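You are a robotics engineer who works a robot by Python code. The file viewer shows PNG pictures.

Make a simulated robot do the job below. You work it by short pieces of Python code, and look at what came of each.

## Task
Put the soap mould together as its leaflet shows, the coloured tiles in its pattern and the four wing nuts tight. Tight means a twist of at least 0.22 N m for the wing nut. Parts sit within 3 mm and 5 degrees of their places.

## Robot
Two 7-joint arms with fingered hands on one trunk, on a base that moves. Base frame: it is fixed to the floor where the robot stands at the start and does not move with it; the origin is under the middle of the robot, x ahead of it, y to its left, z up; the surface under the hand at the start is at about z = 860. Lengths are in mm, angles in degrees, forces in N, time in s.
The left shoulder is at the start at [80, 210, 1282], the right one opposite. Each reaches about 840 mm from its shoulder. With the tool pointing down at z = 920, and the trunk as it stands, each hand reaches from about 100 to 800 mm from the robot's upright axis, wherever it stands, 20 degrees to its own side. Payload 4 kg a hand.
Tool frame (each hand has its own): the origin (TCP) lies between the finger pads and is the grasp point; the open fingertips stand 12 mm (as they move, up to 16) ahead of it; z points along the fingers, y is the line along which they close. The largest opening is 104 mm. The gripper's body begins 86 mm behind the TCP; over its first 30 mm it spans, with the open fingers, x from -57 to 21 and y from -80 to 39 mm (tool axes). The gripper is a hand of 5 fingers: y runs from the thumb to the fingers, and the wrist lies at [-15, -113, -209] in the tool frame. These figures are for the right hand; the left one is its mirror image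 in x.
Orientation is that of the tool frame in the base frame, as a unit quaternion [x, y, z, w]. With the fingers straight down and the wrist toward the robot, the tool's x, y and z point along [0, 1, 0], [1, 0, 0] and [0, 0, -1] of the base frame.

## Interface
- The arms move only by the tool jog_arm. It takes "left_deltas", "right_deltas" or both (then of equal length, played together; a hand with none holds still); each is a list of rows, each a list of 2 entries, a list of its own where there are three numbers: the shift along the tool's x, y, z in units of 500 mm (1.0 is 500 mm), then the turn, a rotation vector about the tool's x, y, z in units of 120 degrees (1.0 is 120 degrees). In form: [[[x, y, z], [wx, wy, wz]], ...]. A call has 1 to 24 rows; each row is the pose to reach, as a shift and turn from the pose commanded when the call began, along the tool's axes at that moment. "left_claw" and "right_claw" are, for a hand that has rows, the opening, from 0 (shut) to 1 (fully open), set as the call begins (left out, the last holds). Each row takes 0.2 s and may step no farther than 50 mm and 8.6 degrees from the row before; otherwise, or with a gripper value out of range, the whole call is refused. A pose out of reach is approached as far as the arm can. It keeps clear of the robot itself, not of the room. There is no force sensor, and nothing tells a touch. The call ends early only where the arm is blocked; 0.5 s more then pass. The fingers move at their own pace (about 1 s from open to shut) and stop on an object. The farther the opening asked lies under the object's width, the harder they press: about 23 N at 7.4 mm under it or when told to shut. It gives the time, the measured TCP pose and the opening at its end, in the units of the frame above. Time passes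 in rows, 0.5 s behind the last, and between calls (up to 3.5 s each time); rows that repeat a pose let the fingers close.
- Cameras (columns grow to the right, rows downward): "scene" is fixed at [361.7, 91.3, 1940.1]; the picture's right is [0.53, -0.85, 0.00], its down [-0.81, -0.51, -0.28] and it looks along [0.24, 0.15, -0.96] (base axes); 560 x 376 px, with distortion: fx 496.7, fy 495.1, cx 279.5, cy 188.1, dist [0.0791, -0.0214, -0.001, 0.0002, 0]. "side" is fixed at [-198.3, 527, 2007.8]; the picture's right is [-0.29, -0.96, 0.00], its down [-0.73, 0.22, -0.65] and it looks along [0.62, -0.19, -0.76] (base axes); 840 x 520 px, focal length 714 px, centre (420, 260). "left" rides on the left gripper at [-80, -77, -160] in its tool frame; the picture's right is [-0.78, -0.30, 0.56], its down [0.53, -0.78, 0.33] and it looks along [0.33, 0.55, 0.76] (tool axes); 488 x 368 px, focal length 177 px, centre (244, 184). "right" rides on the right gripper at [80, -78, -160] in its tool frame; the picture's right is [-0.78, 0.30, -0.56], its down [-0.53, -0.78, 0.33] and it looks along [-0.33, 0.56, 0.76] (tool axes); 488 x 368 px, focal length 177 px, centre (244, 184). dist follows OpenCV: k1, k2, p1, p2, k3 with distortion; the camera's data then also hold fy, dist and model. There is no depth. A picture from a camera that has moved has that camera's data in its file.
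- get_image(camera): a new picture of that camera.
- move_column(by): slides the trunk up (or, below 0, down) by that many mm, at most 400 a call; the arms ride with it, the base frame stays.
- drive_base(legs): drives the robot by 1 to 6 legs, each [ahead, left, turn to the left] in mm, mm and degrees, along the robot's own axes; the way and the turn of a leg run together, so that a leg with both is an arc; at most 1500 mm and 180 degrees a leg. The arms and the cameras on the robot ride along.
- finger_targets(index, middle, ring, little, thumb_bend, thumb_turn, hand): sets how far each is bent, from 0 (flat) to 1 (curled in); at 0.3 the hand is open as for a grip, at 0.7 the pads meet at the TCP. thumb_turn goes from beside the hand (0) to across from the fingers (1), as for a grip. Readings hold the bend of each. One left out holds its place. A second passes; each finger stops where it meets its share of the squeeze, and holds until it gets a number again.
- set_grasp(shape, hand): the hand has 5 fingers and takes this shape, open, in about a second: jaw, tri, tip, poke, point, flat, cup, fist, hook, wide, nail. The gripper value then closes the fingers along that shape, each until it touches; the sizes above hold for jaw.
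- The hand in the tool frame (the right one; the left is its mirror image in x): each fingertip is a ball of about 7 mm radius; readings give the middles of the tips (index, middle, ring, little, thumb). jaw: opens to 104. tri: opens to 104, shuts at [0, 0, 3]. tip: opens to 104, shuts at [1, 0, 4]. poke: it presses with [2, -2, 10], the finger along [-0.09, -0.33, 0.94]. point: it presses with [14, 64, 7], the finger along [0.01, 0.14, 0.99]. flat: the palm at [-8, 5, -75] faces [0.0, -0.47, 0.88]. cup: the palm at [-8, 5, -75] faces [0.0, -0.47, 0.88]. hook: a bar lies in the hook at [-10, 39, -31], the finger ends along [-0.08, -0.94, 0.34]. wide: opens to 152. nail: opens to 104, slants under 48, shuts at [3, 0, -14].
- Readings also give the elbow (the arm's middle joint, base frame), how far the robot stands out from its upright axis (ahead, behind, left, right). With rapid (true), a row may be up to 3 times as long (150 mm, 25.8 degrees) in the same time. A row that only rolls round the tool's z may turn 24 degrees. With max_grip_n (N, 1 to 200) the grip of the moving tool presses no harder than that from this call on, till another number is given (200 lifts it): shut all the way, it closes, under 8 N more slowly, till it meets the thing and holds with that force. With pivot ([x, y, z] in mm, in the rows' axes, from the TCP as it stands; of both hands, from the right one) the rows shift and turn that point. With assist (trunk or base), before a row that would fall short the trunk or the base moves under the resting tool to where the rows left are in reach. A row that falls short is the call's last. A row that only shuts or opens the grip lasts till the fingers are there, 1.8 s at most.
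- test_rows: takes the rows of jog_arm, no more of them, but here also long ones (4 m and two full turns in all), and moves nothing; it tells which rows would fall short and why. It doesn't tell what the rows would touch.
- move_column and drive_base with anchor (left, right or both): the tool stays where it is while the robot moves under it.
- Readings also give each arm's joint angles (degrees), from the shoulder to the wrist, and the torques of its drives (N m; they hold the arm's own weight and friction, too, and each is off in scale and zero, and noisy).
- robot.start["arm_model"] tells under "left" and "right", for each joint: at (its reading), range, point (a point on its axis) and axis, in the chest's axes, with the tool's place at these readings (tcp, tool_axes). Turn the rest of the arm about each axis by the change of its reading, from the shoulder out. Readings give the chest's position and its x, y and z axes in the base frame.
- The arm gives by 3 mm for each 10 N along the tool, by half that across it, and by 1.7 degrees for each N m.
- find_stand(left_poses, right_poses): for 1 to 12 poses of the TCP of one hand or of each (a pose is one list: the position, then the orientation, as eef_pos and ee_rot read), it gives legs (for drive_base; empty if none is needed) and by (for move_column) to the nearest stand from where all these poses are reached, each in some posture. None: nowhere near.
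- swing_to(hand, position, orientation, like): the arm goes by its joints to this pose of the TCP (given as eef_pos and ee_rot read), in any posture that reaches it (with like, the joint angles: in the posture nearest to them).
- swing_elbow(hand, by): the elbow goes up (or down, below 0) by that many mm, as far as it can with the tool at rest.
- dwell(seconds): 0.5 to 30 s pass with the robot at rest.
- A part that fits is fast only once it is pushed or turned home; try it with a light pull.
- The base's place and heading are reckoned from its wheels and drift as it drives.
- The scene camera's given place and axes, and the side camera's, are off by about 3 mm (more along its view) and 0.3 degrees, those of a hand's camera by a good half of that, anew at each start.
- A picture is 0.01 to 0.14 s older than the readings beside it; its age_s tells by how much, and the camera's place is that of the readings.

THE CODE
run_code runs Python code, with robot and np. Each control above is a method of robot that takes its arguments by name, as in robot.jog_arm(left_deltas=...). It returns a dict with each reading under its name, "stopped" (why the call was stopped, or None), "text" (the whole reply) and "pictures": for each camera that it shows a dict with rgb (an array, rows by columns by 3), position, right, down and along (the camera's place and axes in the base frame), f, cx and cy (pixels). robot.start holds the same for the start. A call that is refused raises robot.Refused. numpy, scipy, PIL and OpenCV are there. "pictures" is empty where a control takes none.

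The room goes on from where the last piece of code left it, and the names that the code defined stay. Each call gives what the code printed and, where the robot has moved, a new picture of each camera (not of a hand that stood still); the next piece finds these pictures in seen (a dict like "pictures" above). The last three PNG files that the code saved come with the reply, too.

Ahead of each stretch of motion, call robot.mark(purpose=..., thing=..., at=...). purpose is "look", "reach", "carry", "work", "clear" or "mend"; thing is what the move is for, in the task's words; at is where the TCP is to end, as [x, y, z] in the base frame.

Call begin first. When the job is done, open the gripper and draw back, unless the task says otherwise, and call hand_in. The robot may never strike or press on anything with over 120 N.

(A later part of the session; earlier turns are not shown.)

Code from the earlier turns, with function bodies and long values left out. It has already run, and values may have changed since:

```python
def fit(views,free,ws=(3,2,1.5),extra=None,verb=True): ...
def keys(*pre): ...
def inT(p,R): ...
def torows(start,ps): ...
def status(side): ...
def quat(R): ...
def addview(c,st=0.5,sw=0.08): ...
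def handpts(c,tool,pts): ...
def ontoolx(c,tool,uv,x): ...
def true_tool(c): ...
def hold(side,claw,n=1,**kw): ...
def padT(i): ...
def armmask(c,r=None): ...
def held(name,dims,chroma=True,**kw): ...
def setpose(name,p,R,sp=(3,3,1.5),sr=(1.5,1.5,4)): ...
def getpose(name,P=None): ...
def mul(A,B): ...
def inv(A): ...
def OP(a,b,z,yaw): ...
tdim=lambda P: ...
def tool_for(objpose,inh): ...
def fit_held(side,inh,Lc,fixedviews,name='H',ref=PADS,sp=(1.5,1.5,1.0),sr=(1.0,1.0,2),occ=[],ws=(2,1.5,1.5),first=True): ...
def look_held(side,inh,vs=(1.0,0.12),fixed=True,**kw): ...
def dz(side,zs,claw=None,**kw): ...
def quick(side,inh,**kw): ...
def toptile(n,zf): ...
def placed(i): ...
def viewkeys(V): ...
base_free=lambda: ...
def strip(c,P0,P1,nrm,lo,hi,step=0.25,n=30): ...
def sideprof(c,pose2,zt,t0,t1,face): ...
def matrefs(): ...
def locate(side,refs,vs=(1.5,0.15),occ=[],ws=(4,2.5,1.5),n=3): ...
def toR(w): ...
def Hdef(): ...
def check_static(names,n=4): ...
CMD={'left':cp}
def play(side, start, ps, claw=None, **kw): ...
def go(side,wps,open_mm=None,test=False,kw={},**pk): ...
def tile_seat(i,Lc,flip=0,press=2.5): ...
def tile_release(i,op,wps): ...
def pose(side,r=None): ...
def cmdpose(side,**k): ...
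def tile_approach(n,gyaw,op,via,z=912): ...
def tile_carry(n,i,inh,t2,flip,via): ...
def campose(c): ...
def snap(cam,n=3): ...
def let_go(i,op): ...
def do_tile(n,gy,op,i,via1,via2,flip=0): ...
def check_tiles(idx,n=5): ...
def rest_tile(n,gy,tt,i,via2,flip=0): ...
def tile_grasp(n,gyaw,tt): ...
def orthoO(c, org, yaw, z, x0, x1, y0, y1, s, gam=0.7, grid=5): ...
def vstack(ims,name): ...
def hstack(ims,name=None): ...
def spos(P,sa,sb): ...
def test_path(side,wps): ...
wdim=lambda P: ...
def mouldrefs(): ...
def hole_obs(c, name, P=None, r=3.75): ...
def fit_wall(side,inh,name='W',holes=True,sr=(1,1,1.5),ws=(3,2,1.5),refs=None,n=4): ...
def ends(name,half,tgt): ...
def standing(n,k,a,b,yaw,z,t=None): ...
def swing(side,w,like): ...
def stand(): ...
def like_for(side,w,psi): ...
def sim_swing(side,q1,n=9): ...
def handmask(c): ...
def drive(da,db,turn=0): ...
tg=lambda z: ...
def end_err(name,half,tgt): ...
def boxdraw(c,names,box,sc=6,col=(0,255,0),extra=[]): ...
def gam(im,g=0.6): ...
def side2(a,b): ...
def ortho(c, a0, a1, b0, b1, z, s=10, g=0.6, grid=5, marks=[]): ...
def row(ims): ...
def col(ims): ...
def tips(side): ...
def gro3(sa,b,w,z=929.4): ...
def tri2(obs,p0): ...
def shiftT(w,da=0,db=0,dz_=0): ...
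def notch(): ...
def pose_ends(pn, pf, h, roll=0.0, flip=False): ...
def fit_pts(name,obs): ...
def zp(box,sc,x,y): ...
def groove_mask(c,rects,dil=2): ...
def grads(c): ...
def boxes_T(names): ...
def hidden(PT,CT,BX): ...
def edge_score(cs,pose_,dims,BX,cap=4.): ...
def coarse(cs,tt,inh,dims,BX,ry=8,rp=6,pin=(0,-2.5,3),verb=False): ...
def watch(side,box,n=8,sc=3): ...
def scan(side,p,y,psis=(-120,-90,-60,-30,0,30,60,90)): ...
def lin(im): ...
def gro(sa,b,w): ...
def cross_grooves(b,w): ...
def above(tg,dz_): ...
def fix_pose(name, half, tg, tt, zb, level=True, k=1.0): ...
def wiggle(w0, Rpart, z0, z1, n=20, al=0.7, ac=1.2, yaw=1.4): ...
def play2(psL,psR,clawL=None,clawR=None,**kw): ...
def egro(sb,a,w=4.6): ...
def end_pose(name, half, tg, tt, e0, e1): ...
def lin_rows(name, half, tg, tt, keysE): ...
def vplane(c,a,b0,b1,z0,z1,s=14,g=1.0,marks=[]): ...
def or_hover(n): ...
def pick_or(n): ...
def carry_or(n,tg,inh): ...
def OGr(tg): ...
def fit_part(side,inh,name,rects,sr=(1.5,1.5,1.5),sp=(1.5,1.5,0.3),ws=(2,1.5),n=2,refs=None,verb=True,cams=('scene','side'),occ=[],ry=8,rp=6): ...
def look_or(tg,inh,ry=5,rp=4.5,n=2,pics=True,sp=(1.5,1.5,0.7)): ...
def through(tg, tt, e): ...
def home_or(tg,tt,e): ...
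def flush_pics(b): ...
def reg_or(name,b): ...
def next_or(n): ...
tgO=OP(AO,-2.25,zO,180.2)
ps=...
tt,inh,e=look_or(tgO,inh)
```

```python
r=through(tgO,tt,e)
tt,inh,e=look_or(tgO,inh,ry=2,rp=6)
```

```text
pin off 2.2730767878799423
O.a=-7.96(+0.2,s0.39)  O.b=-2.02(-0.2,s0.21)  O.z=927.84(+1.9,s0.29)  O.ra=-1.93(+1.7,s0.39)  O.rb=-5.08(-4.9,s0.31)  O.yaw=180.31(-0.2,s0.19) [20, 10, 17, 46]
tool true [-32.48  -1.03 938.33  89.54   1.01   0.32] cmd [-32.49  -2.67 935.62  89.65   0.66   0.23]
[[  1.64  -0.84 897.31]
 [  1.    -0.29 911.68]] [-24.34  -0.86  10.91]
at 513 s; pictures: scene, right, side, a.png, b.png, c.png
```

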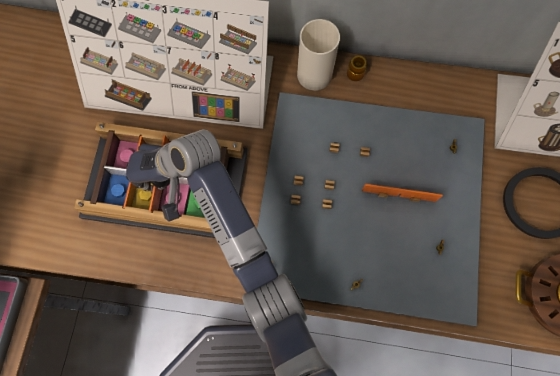

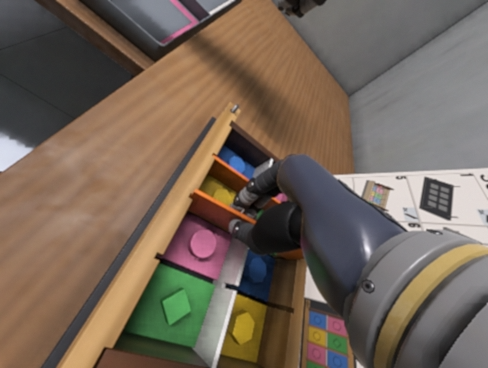

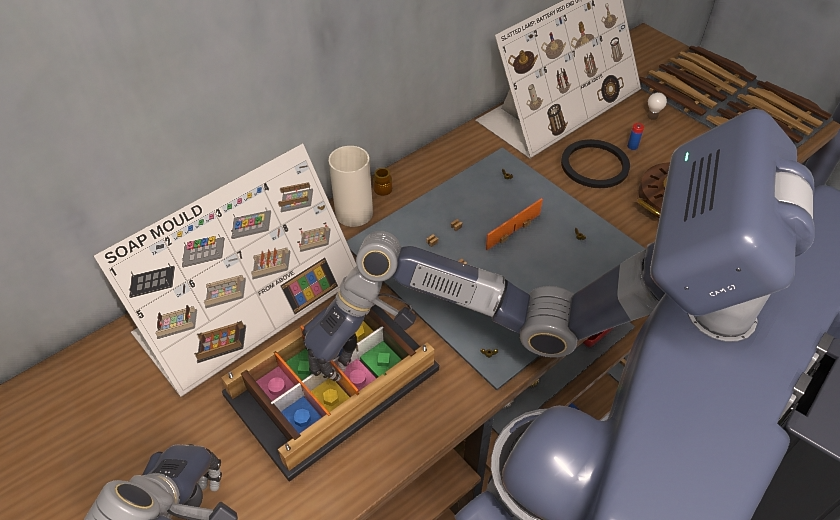

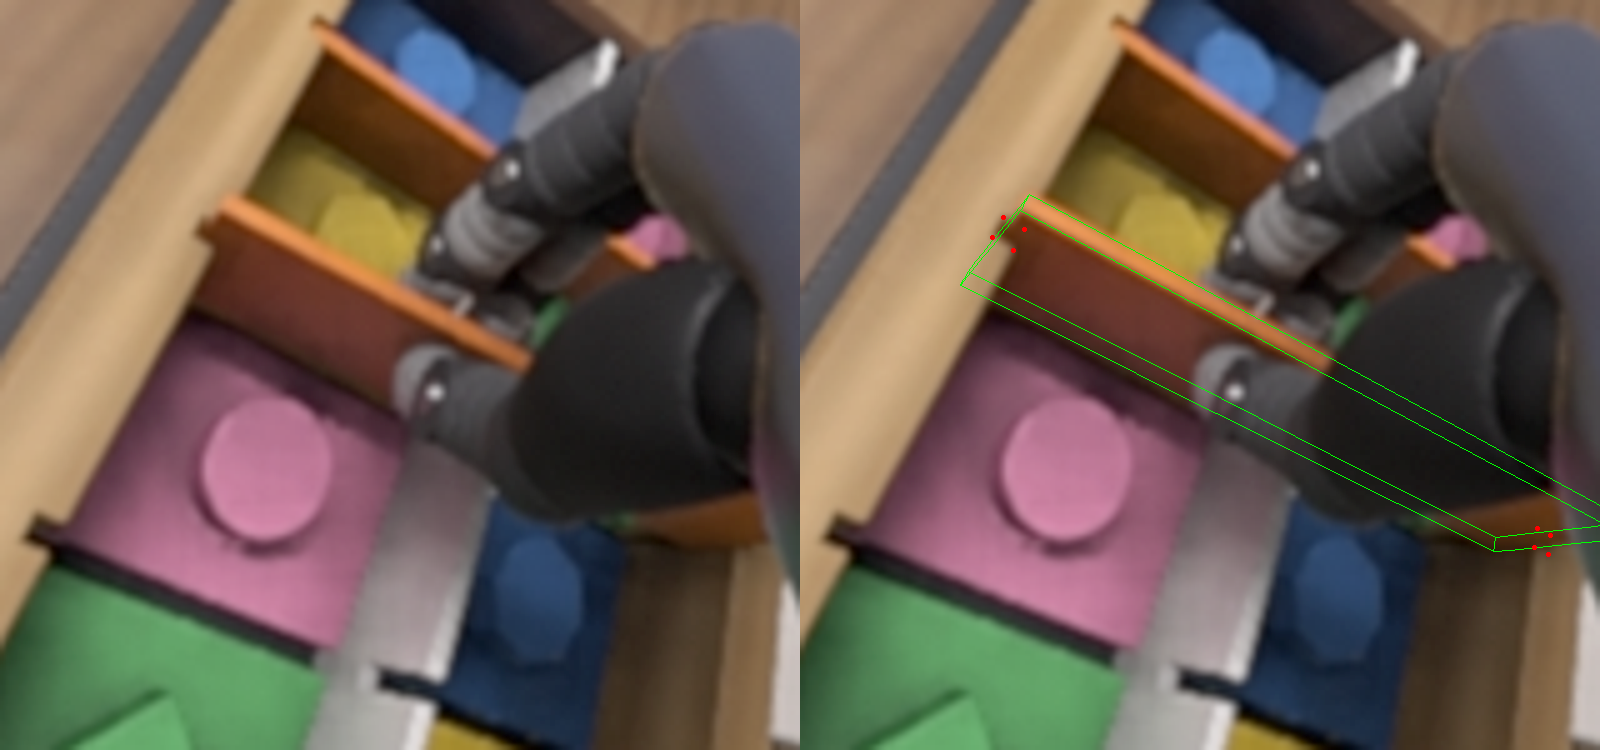

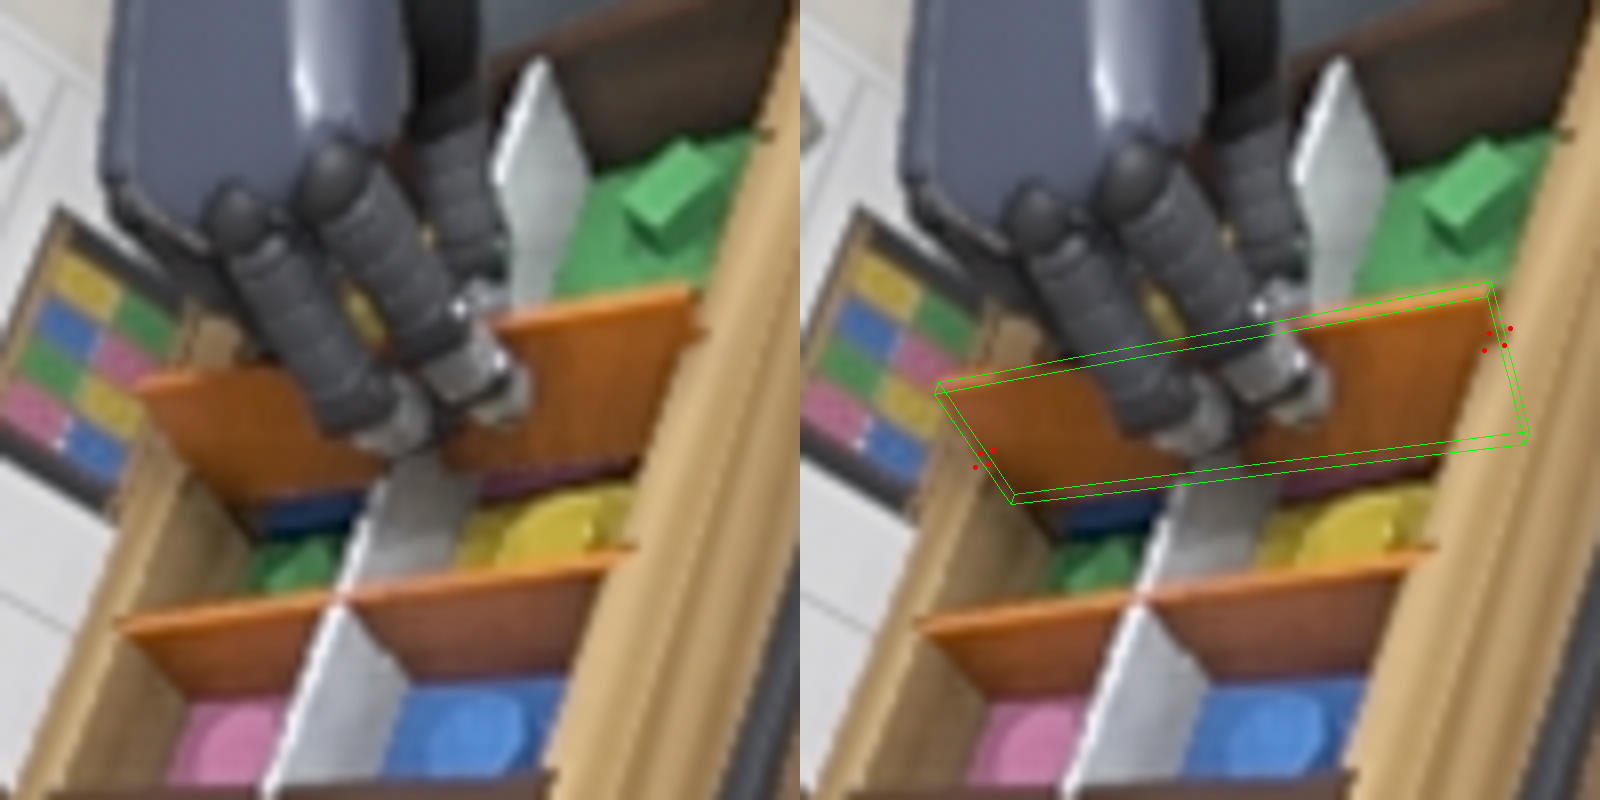

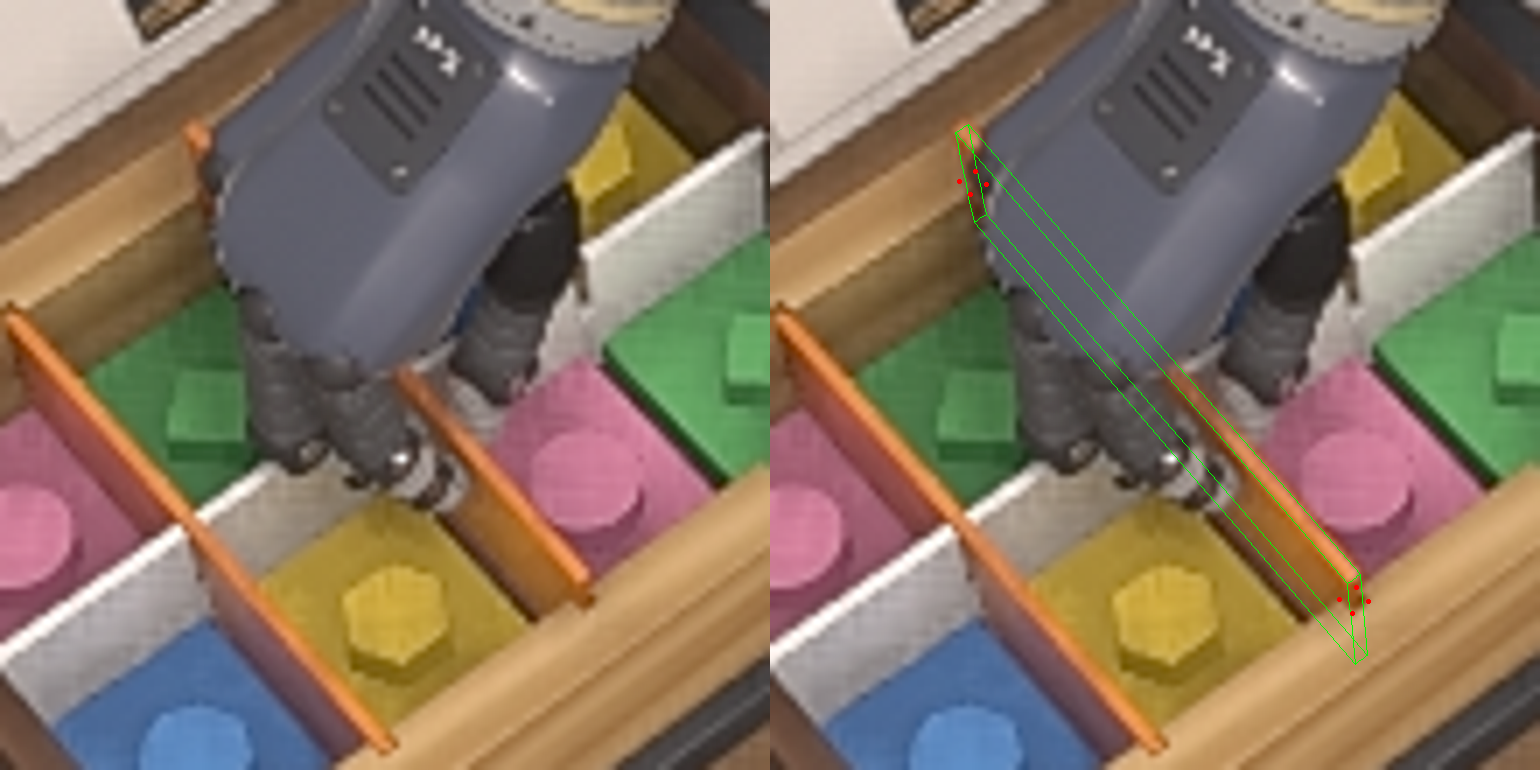

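```python
Lc=snap('right',6);handmask(Lc);addview(Lc,1.5,0.15);refs=mouldrefs()+matrefs();fit([(Lc,refs,refs+['O'])],keys(Lc['vid']+'.'),ws=(4,2.5,1.5));print(inT(*true_tool(Lc)))
d=snap('side',6); l=snap('left',6);handmask(l);addview(l,1.5,0.15);armmask(l);fit([(l,refs,refs+['O'])],keys(l['vid']+'.'),ws=(4,2.5,1.5))
a=ortho(Lc,-20,5,-77,-47,928.3,s=20,g=.8,grid=2);b=ortho(d,-20,5,-77,-47,928.3,s=20,g=.8,grid=2)
a2=vplane(Lc,-9.2,-77,-47,900,932,s=20);b2=vplane(d,-9.2,-77,-47,900,932,s=20)
col([row([a,b]),row([a2,b2])]).save('a.png')
row([ortho(Lc,-95,-65,-17,13,929.3,s=20,g=.8,grid=2),ortho(Lc,-95,-65,-77,-47,929.3,s=20,g=.8,grid=2)]).save('b.png')
row([ortho(l,-22,8,43,73,928.3,s=20,g=.8,grid=2),ortho(d,-22,8,43,73,928.3,s=20,g=.8,grid=2)]).save('c.png')
```

```text
median px 0.109 n 341 [('right', 341)]
[-32.45  -1.   938.37  89.52   0.97   0.29]
median px 0.115 n 402 [('left', 402)]
at 513 s; pictures: a.png, b.png, c.png
```

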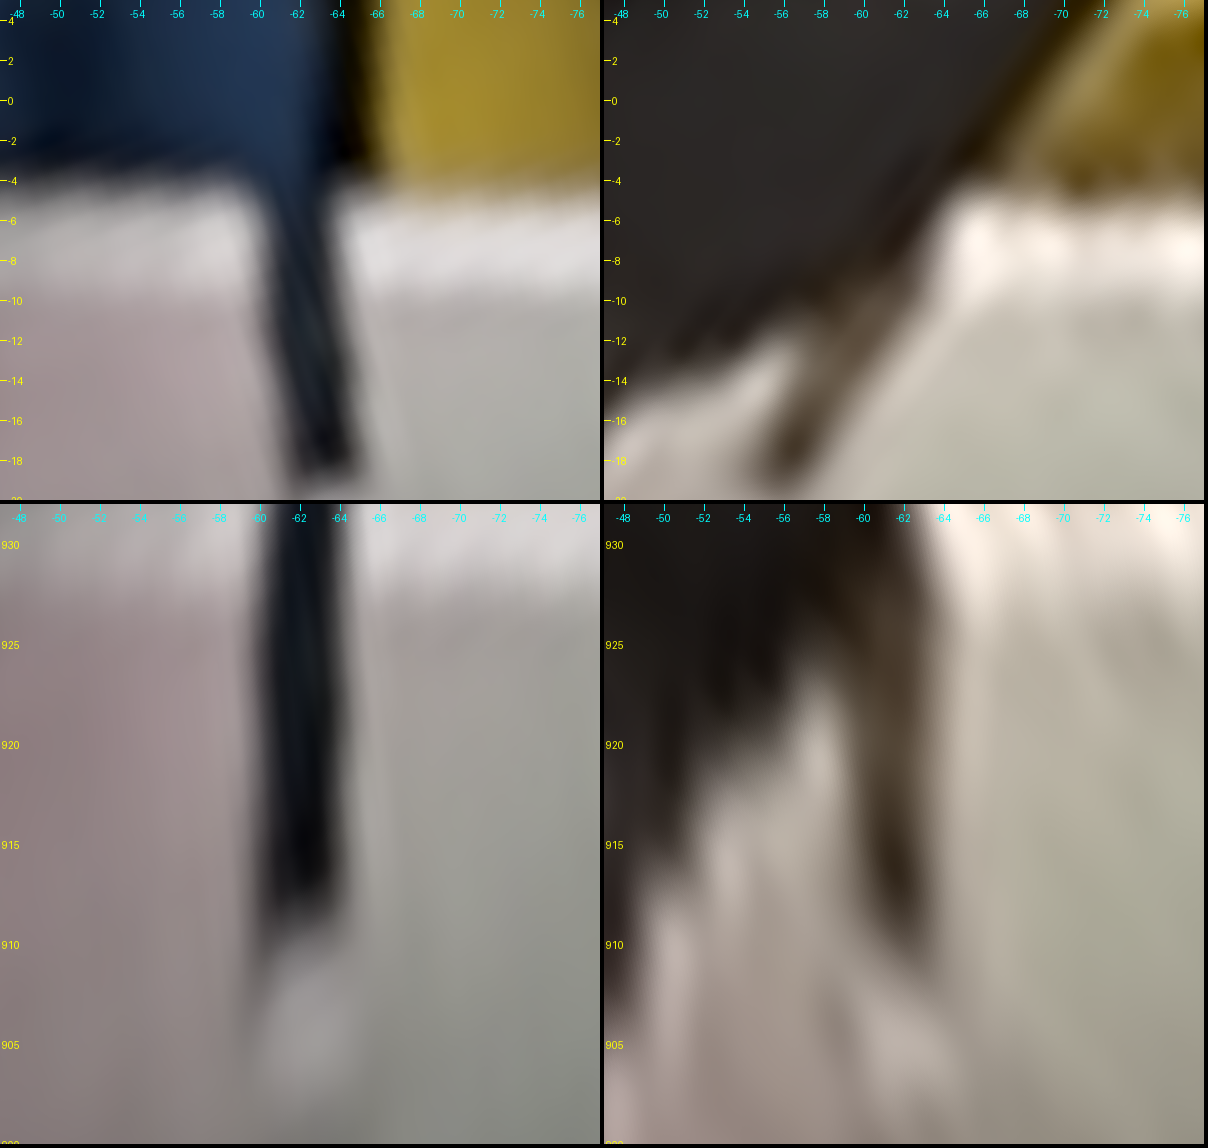

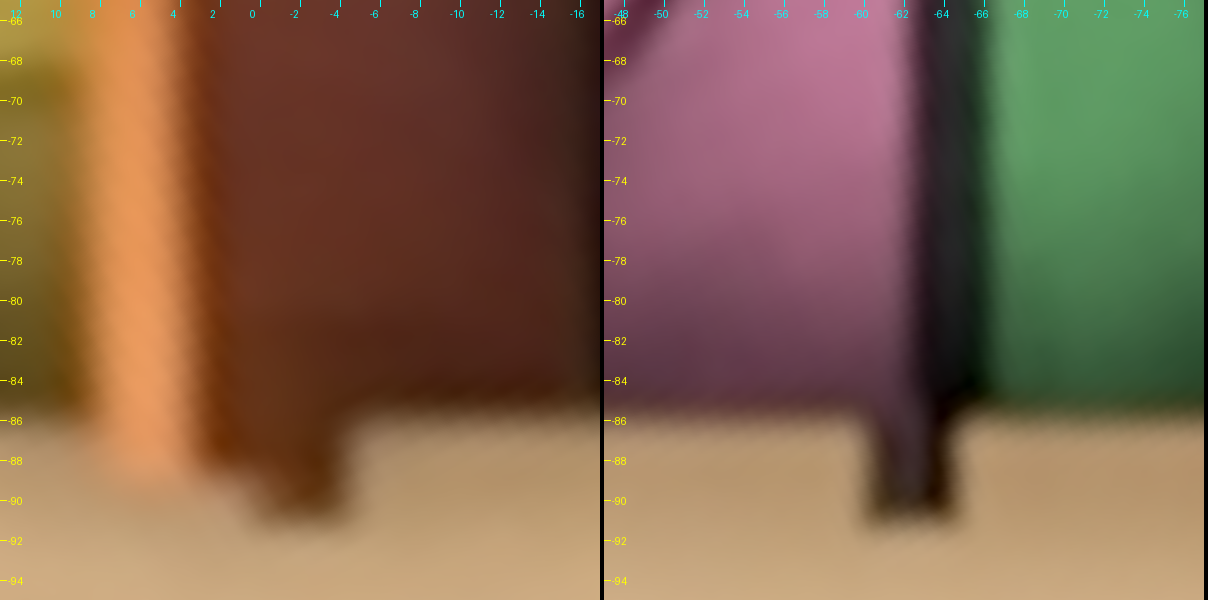

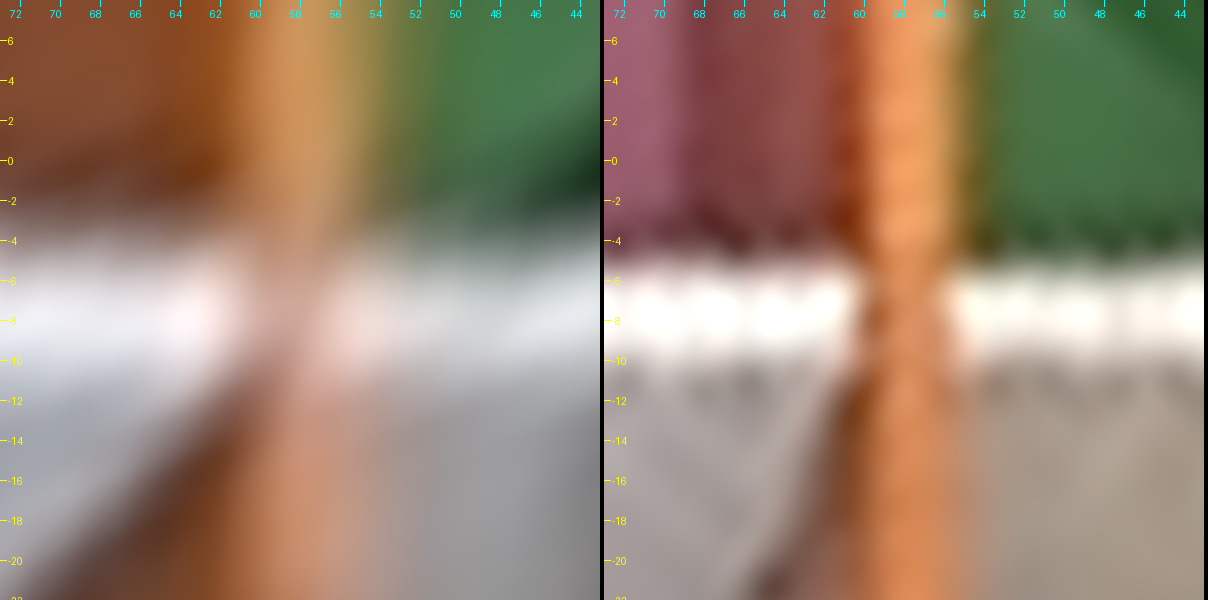

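```python
robot.mark(purpose='mend',thing='orange cross divider',at=[float(x) for x in shiftT(CMD['right'],0,0,4)[0]])
ps=lin_rows('O',81.4,tgO,tt,[(2,(1.2,-0.6,900.8),(0.6,-0.2,915.2)),(2,(0.7,-0.4,904.5),(0.4,-0.1,912.5))]); r=play('right',tt,ps)
tt,inh,e=look_or(tgO,inh,ry=2,rp=6)
```

```text
O.a=-6.33(+0.3,s0.21)  O.b=-1.47(+0.4,s0.30)  O.z=928.72(-1.1,s0.32)  O.ra=-1.27(+0.9,s0.50)  O.rb=-0.70(+2.0,s0.32)  O.yaw=180.13(-0.3,s0.24) [17, 9, 15, 47]
tool true [-30.75  -0.86 941.32  89.6   -1.37   0.1 ] cmd [-31.91  -2.31 940.64  89.55  -1.58   0.22]
[[  1.16   0.35 904.28]
 [  1.15   0.17 906.27]] [-24.72  -0.46  12.01]
at 514 s; pictures: scene, side, a.png, b.png, c.png
```

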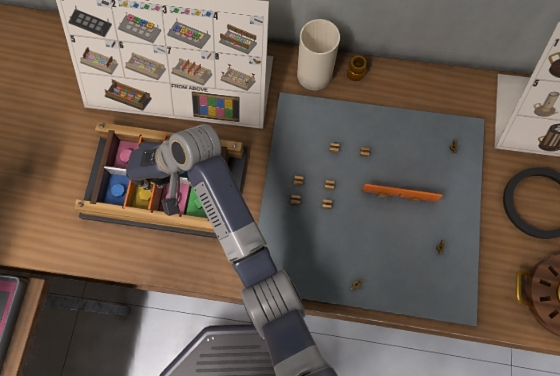

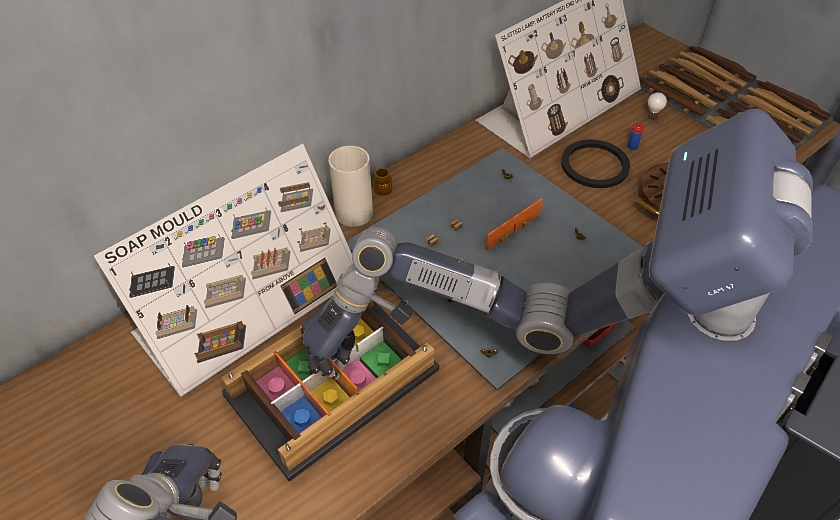

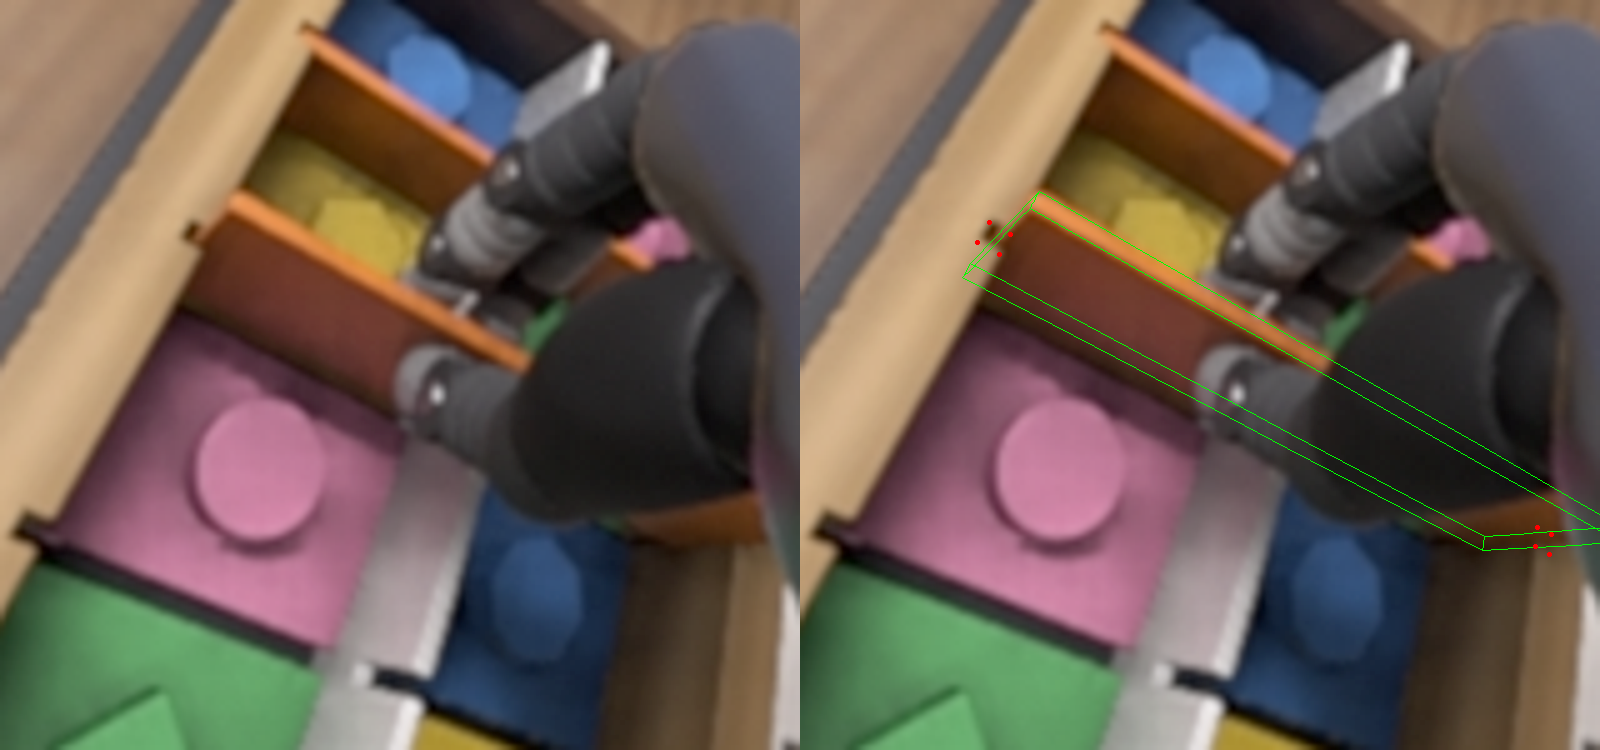

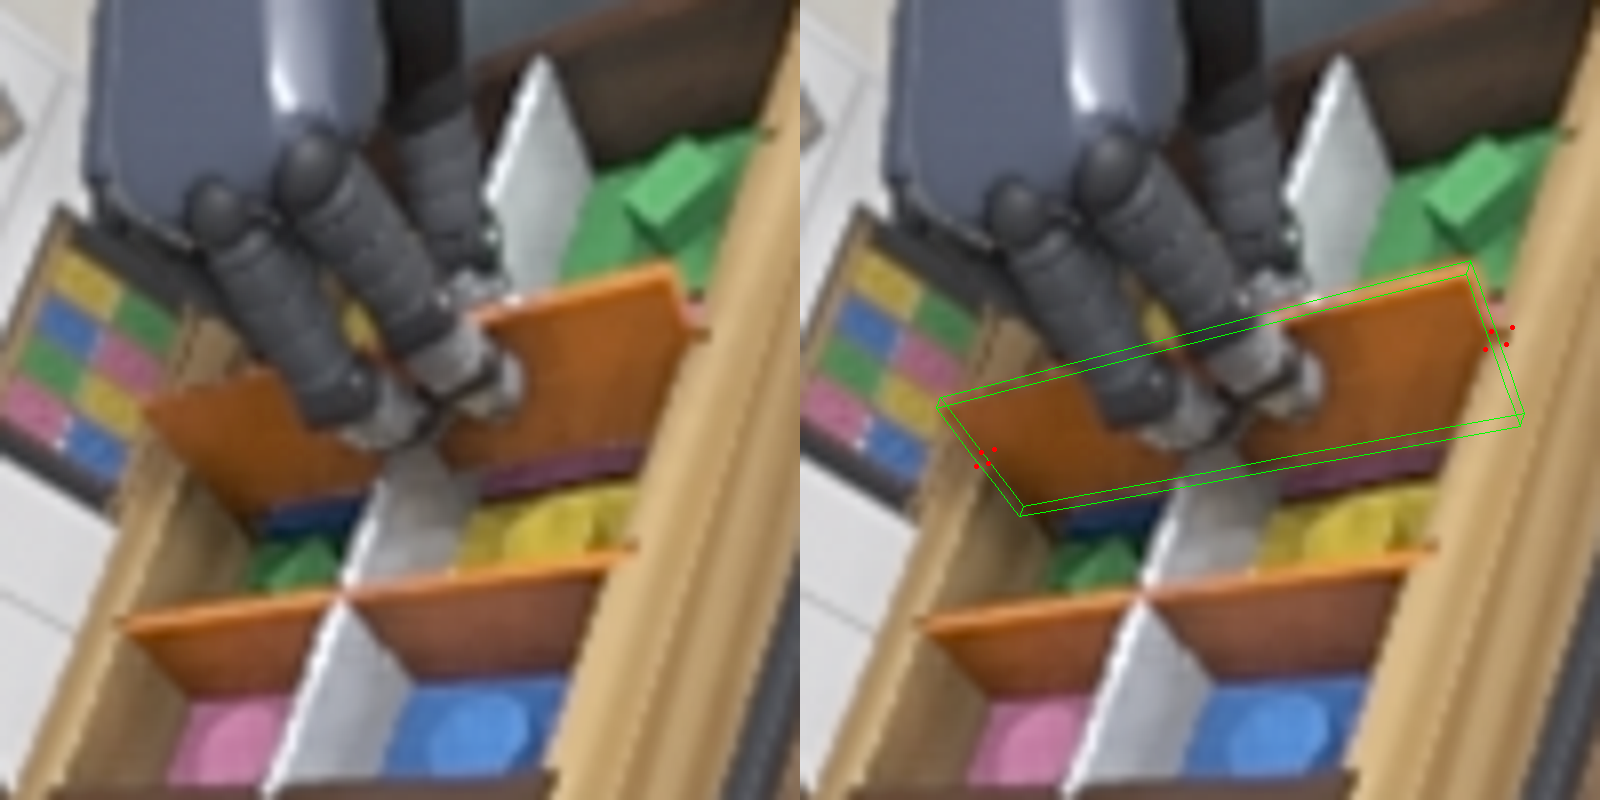

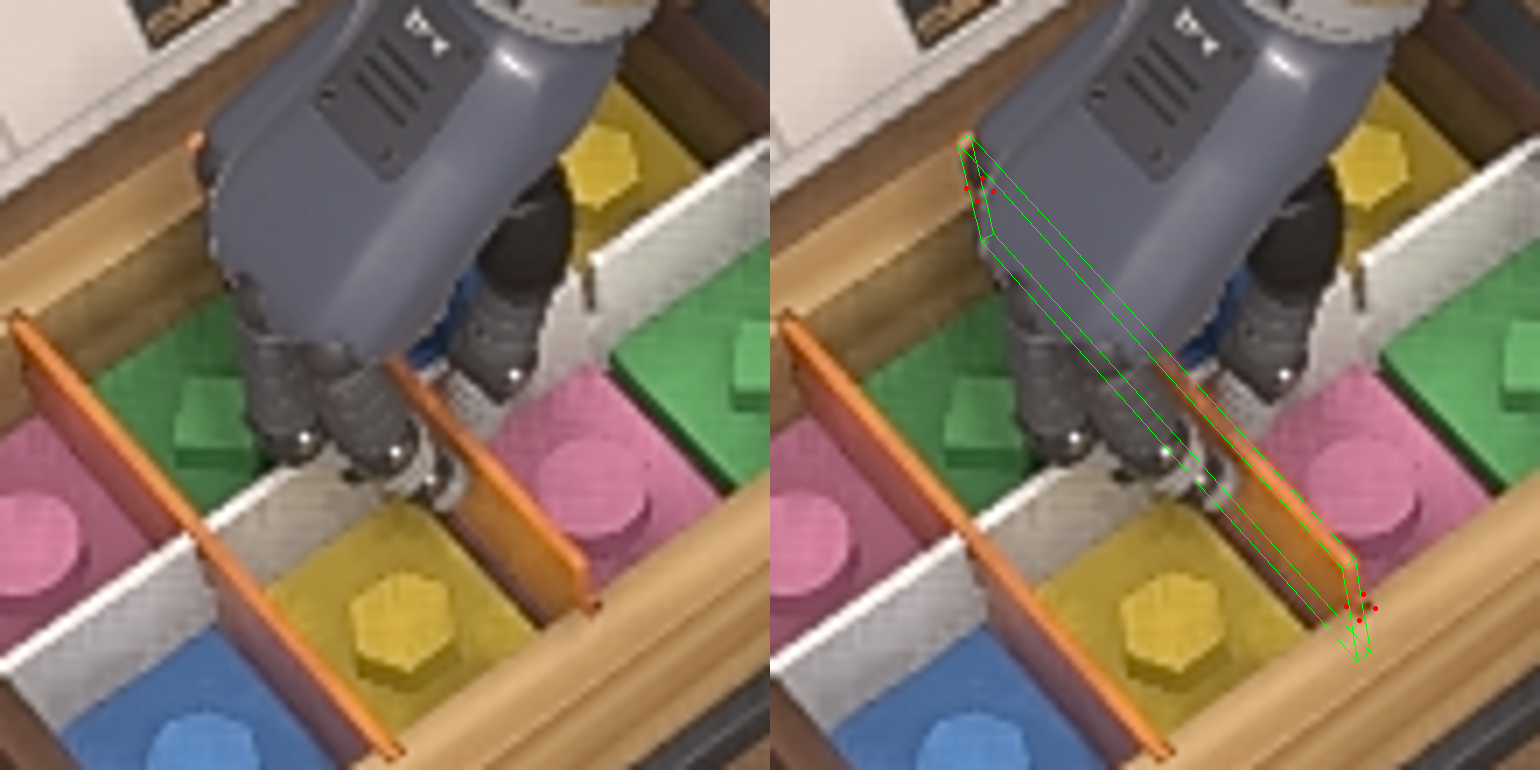

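```python
robot.mark(purpose='carry',thing='orange cross divider',at=[float(x) for x in tool_for(tgO,inh)[0]])
f=lambda da,db,z:((da,e[0,1]+db,z),(da,e[1,1]+db,z))
ps=lin_rows('O',81.4,tgO,tt,[(2,*f(0.0,-0.8,906.6)),(3,*f(-0.3,-0.8,904.6)),(3,*f(-1.1,-0.8,903)),(2,*f(-0.4,-0.8,901.5))]); r=play('right',tt,ps)
tt,inh,e=look_or(tgO,inh,ry=2,rp=6)
```

```text
O.a=-7.63(+0.1,s0.28)  O.b=-2.75(-0.3,s0.32)  O.z=924.46(-1.0,s0.34)  O.ra=-0.64(+0.8,s0.49)  O.rb=1.69(+1.8,s0.35)  O.yaw=179.91(-0.2,s0.27) [15, 8, 16, 44]
tool true [-32.05  -1.8  938.31  89.61  -1.96  -0.04] cmd [-33.03  -3.11 937.16  89.54  -2.28   0.22]
[[ -1.09  -0.33 903.42]
 [ -1.16  -1.19 898.62]] [-24.88  -0.76  13.01]
at 516 s; pictures: scene, right, side, a.png, b.png, c.png
```

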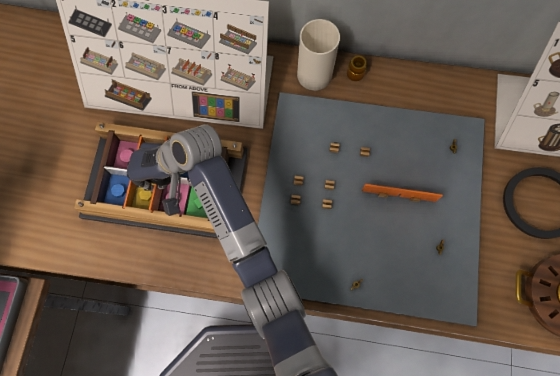

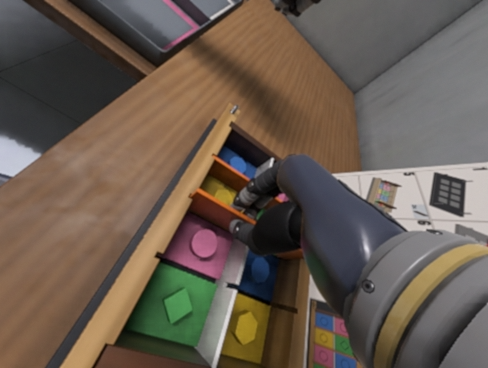

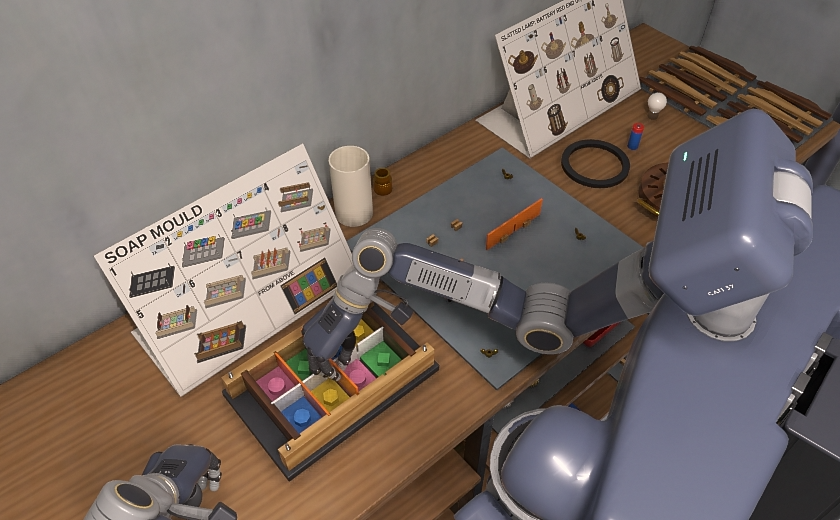

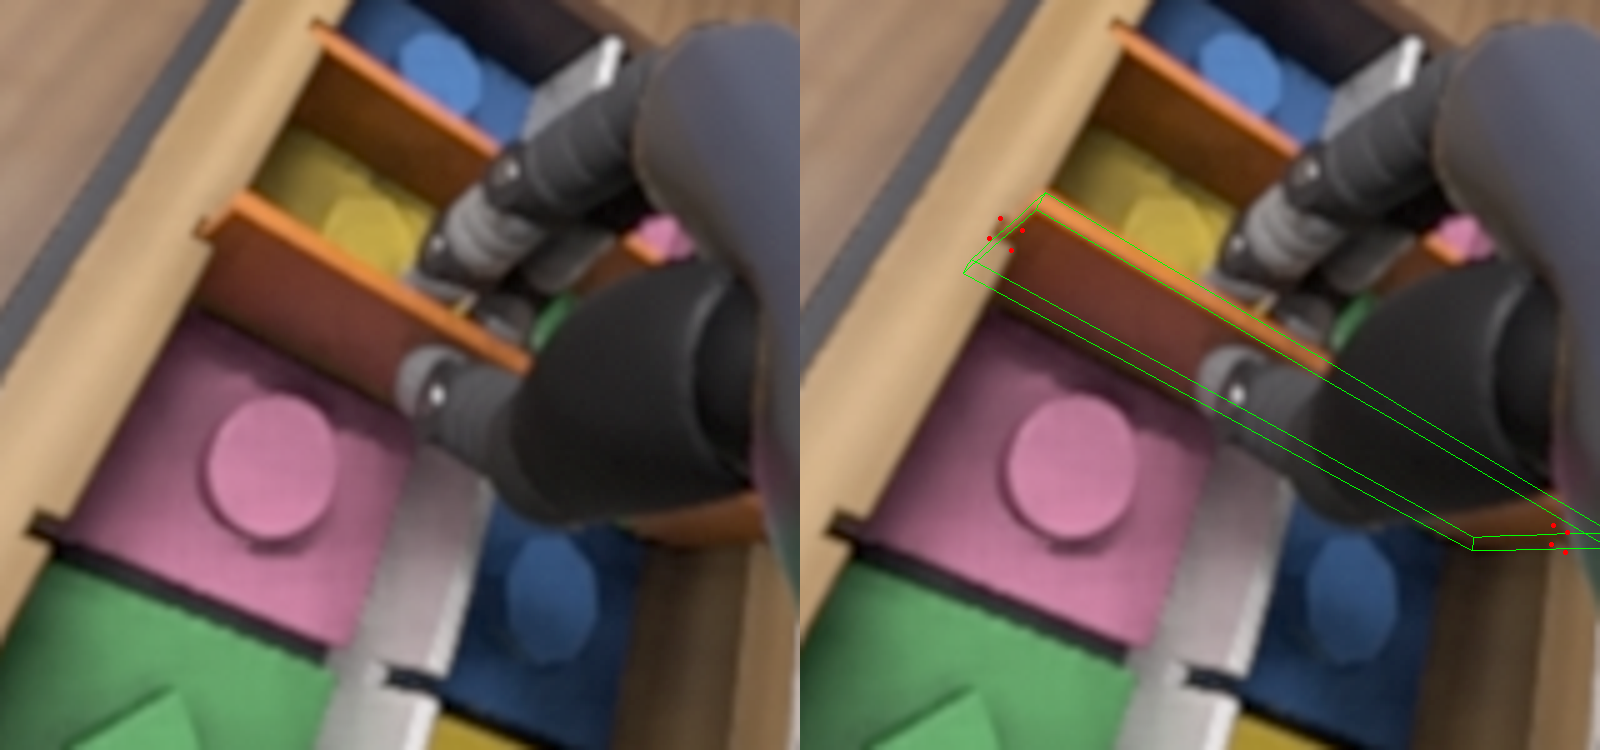

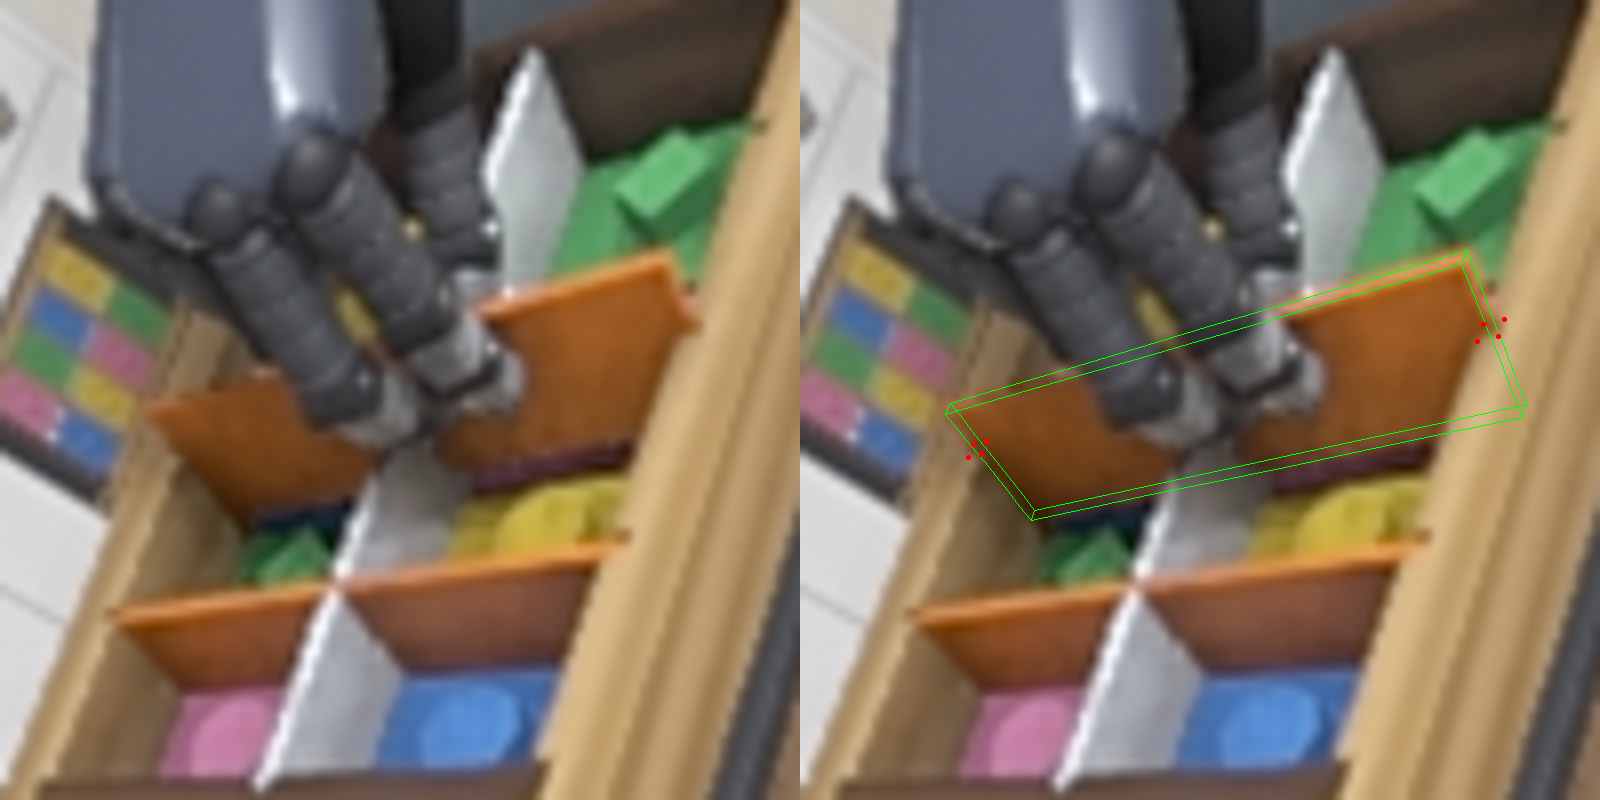

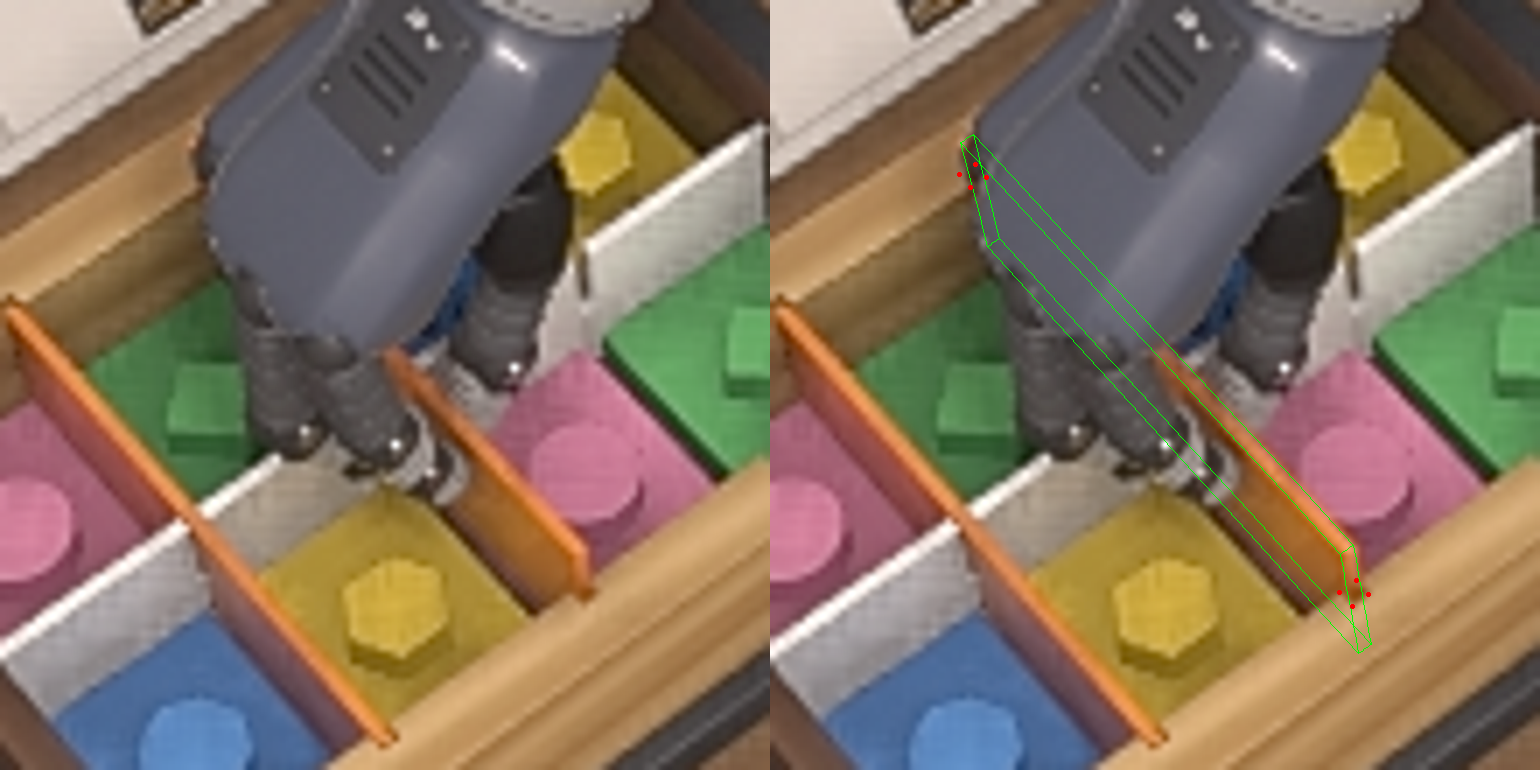

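```python
r=home_or(tgO,tt,e);status('right')
setpose('O',*tgO,sp=(1,1,1),sr=(1,1,1)); flush_pics(-2.25); print(inT(*CMD['right']))
```

```text
t=518.5 right T [-32.91  -2.92 915.1   89.57  -0.56   0.12] w 0.7 q [-22.7, 44.1, -4.2, 56.3, 33.2, -78.1, -53.9] elbowT [-254. -291. 1053.] stopped None
median px 0.134 n 322 [('right', 322)]
tool [-32.91  -1.23 917.02  89.63  -0.55   0.06]
median px 0.107 n 377 [('left', 377)]
[-33.19  -2.92 914.72  89.54  -0.59   0.21]
at 519 s; pictures: scene, right, side, a.png, b.png, c.png
```

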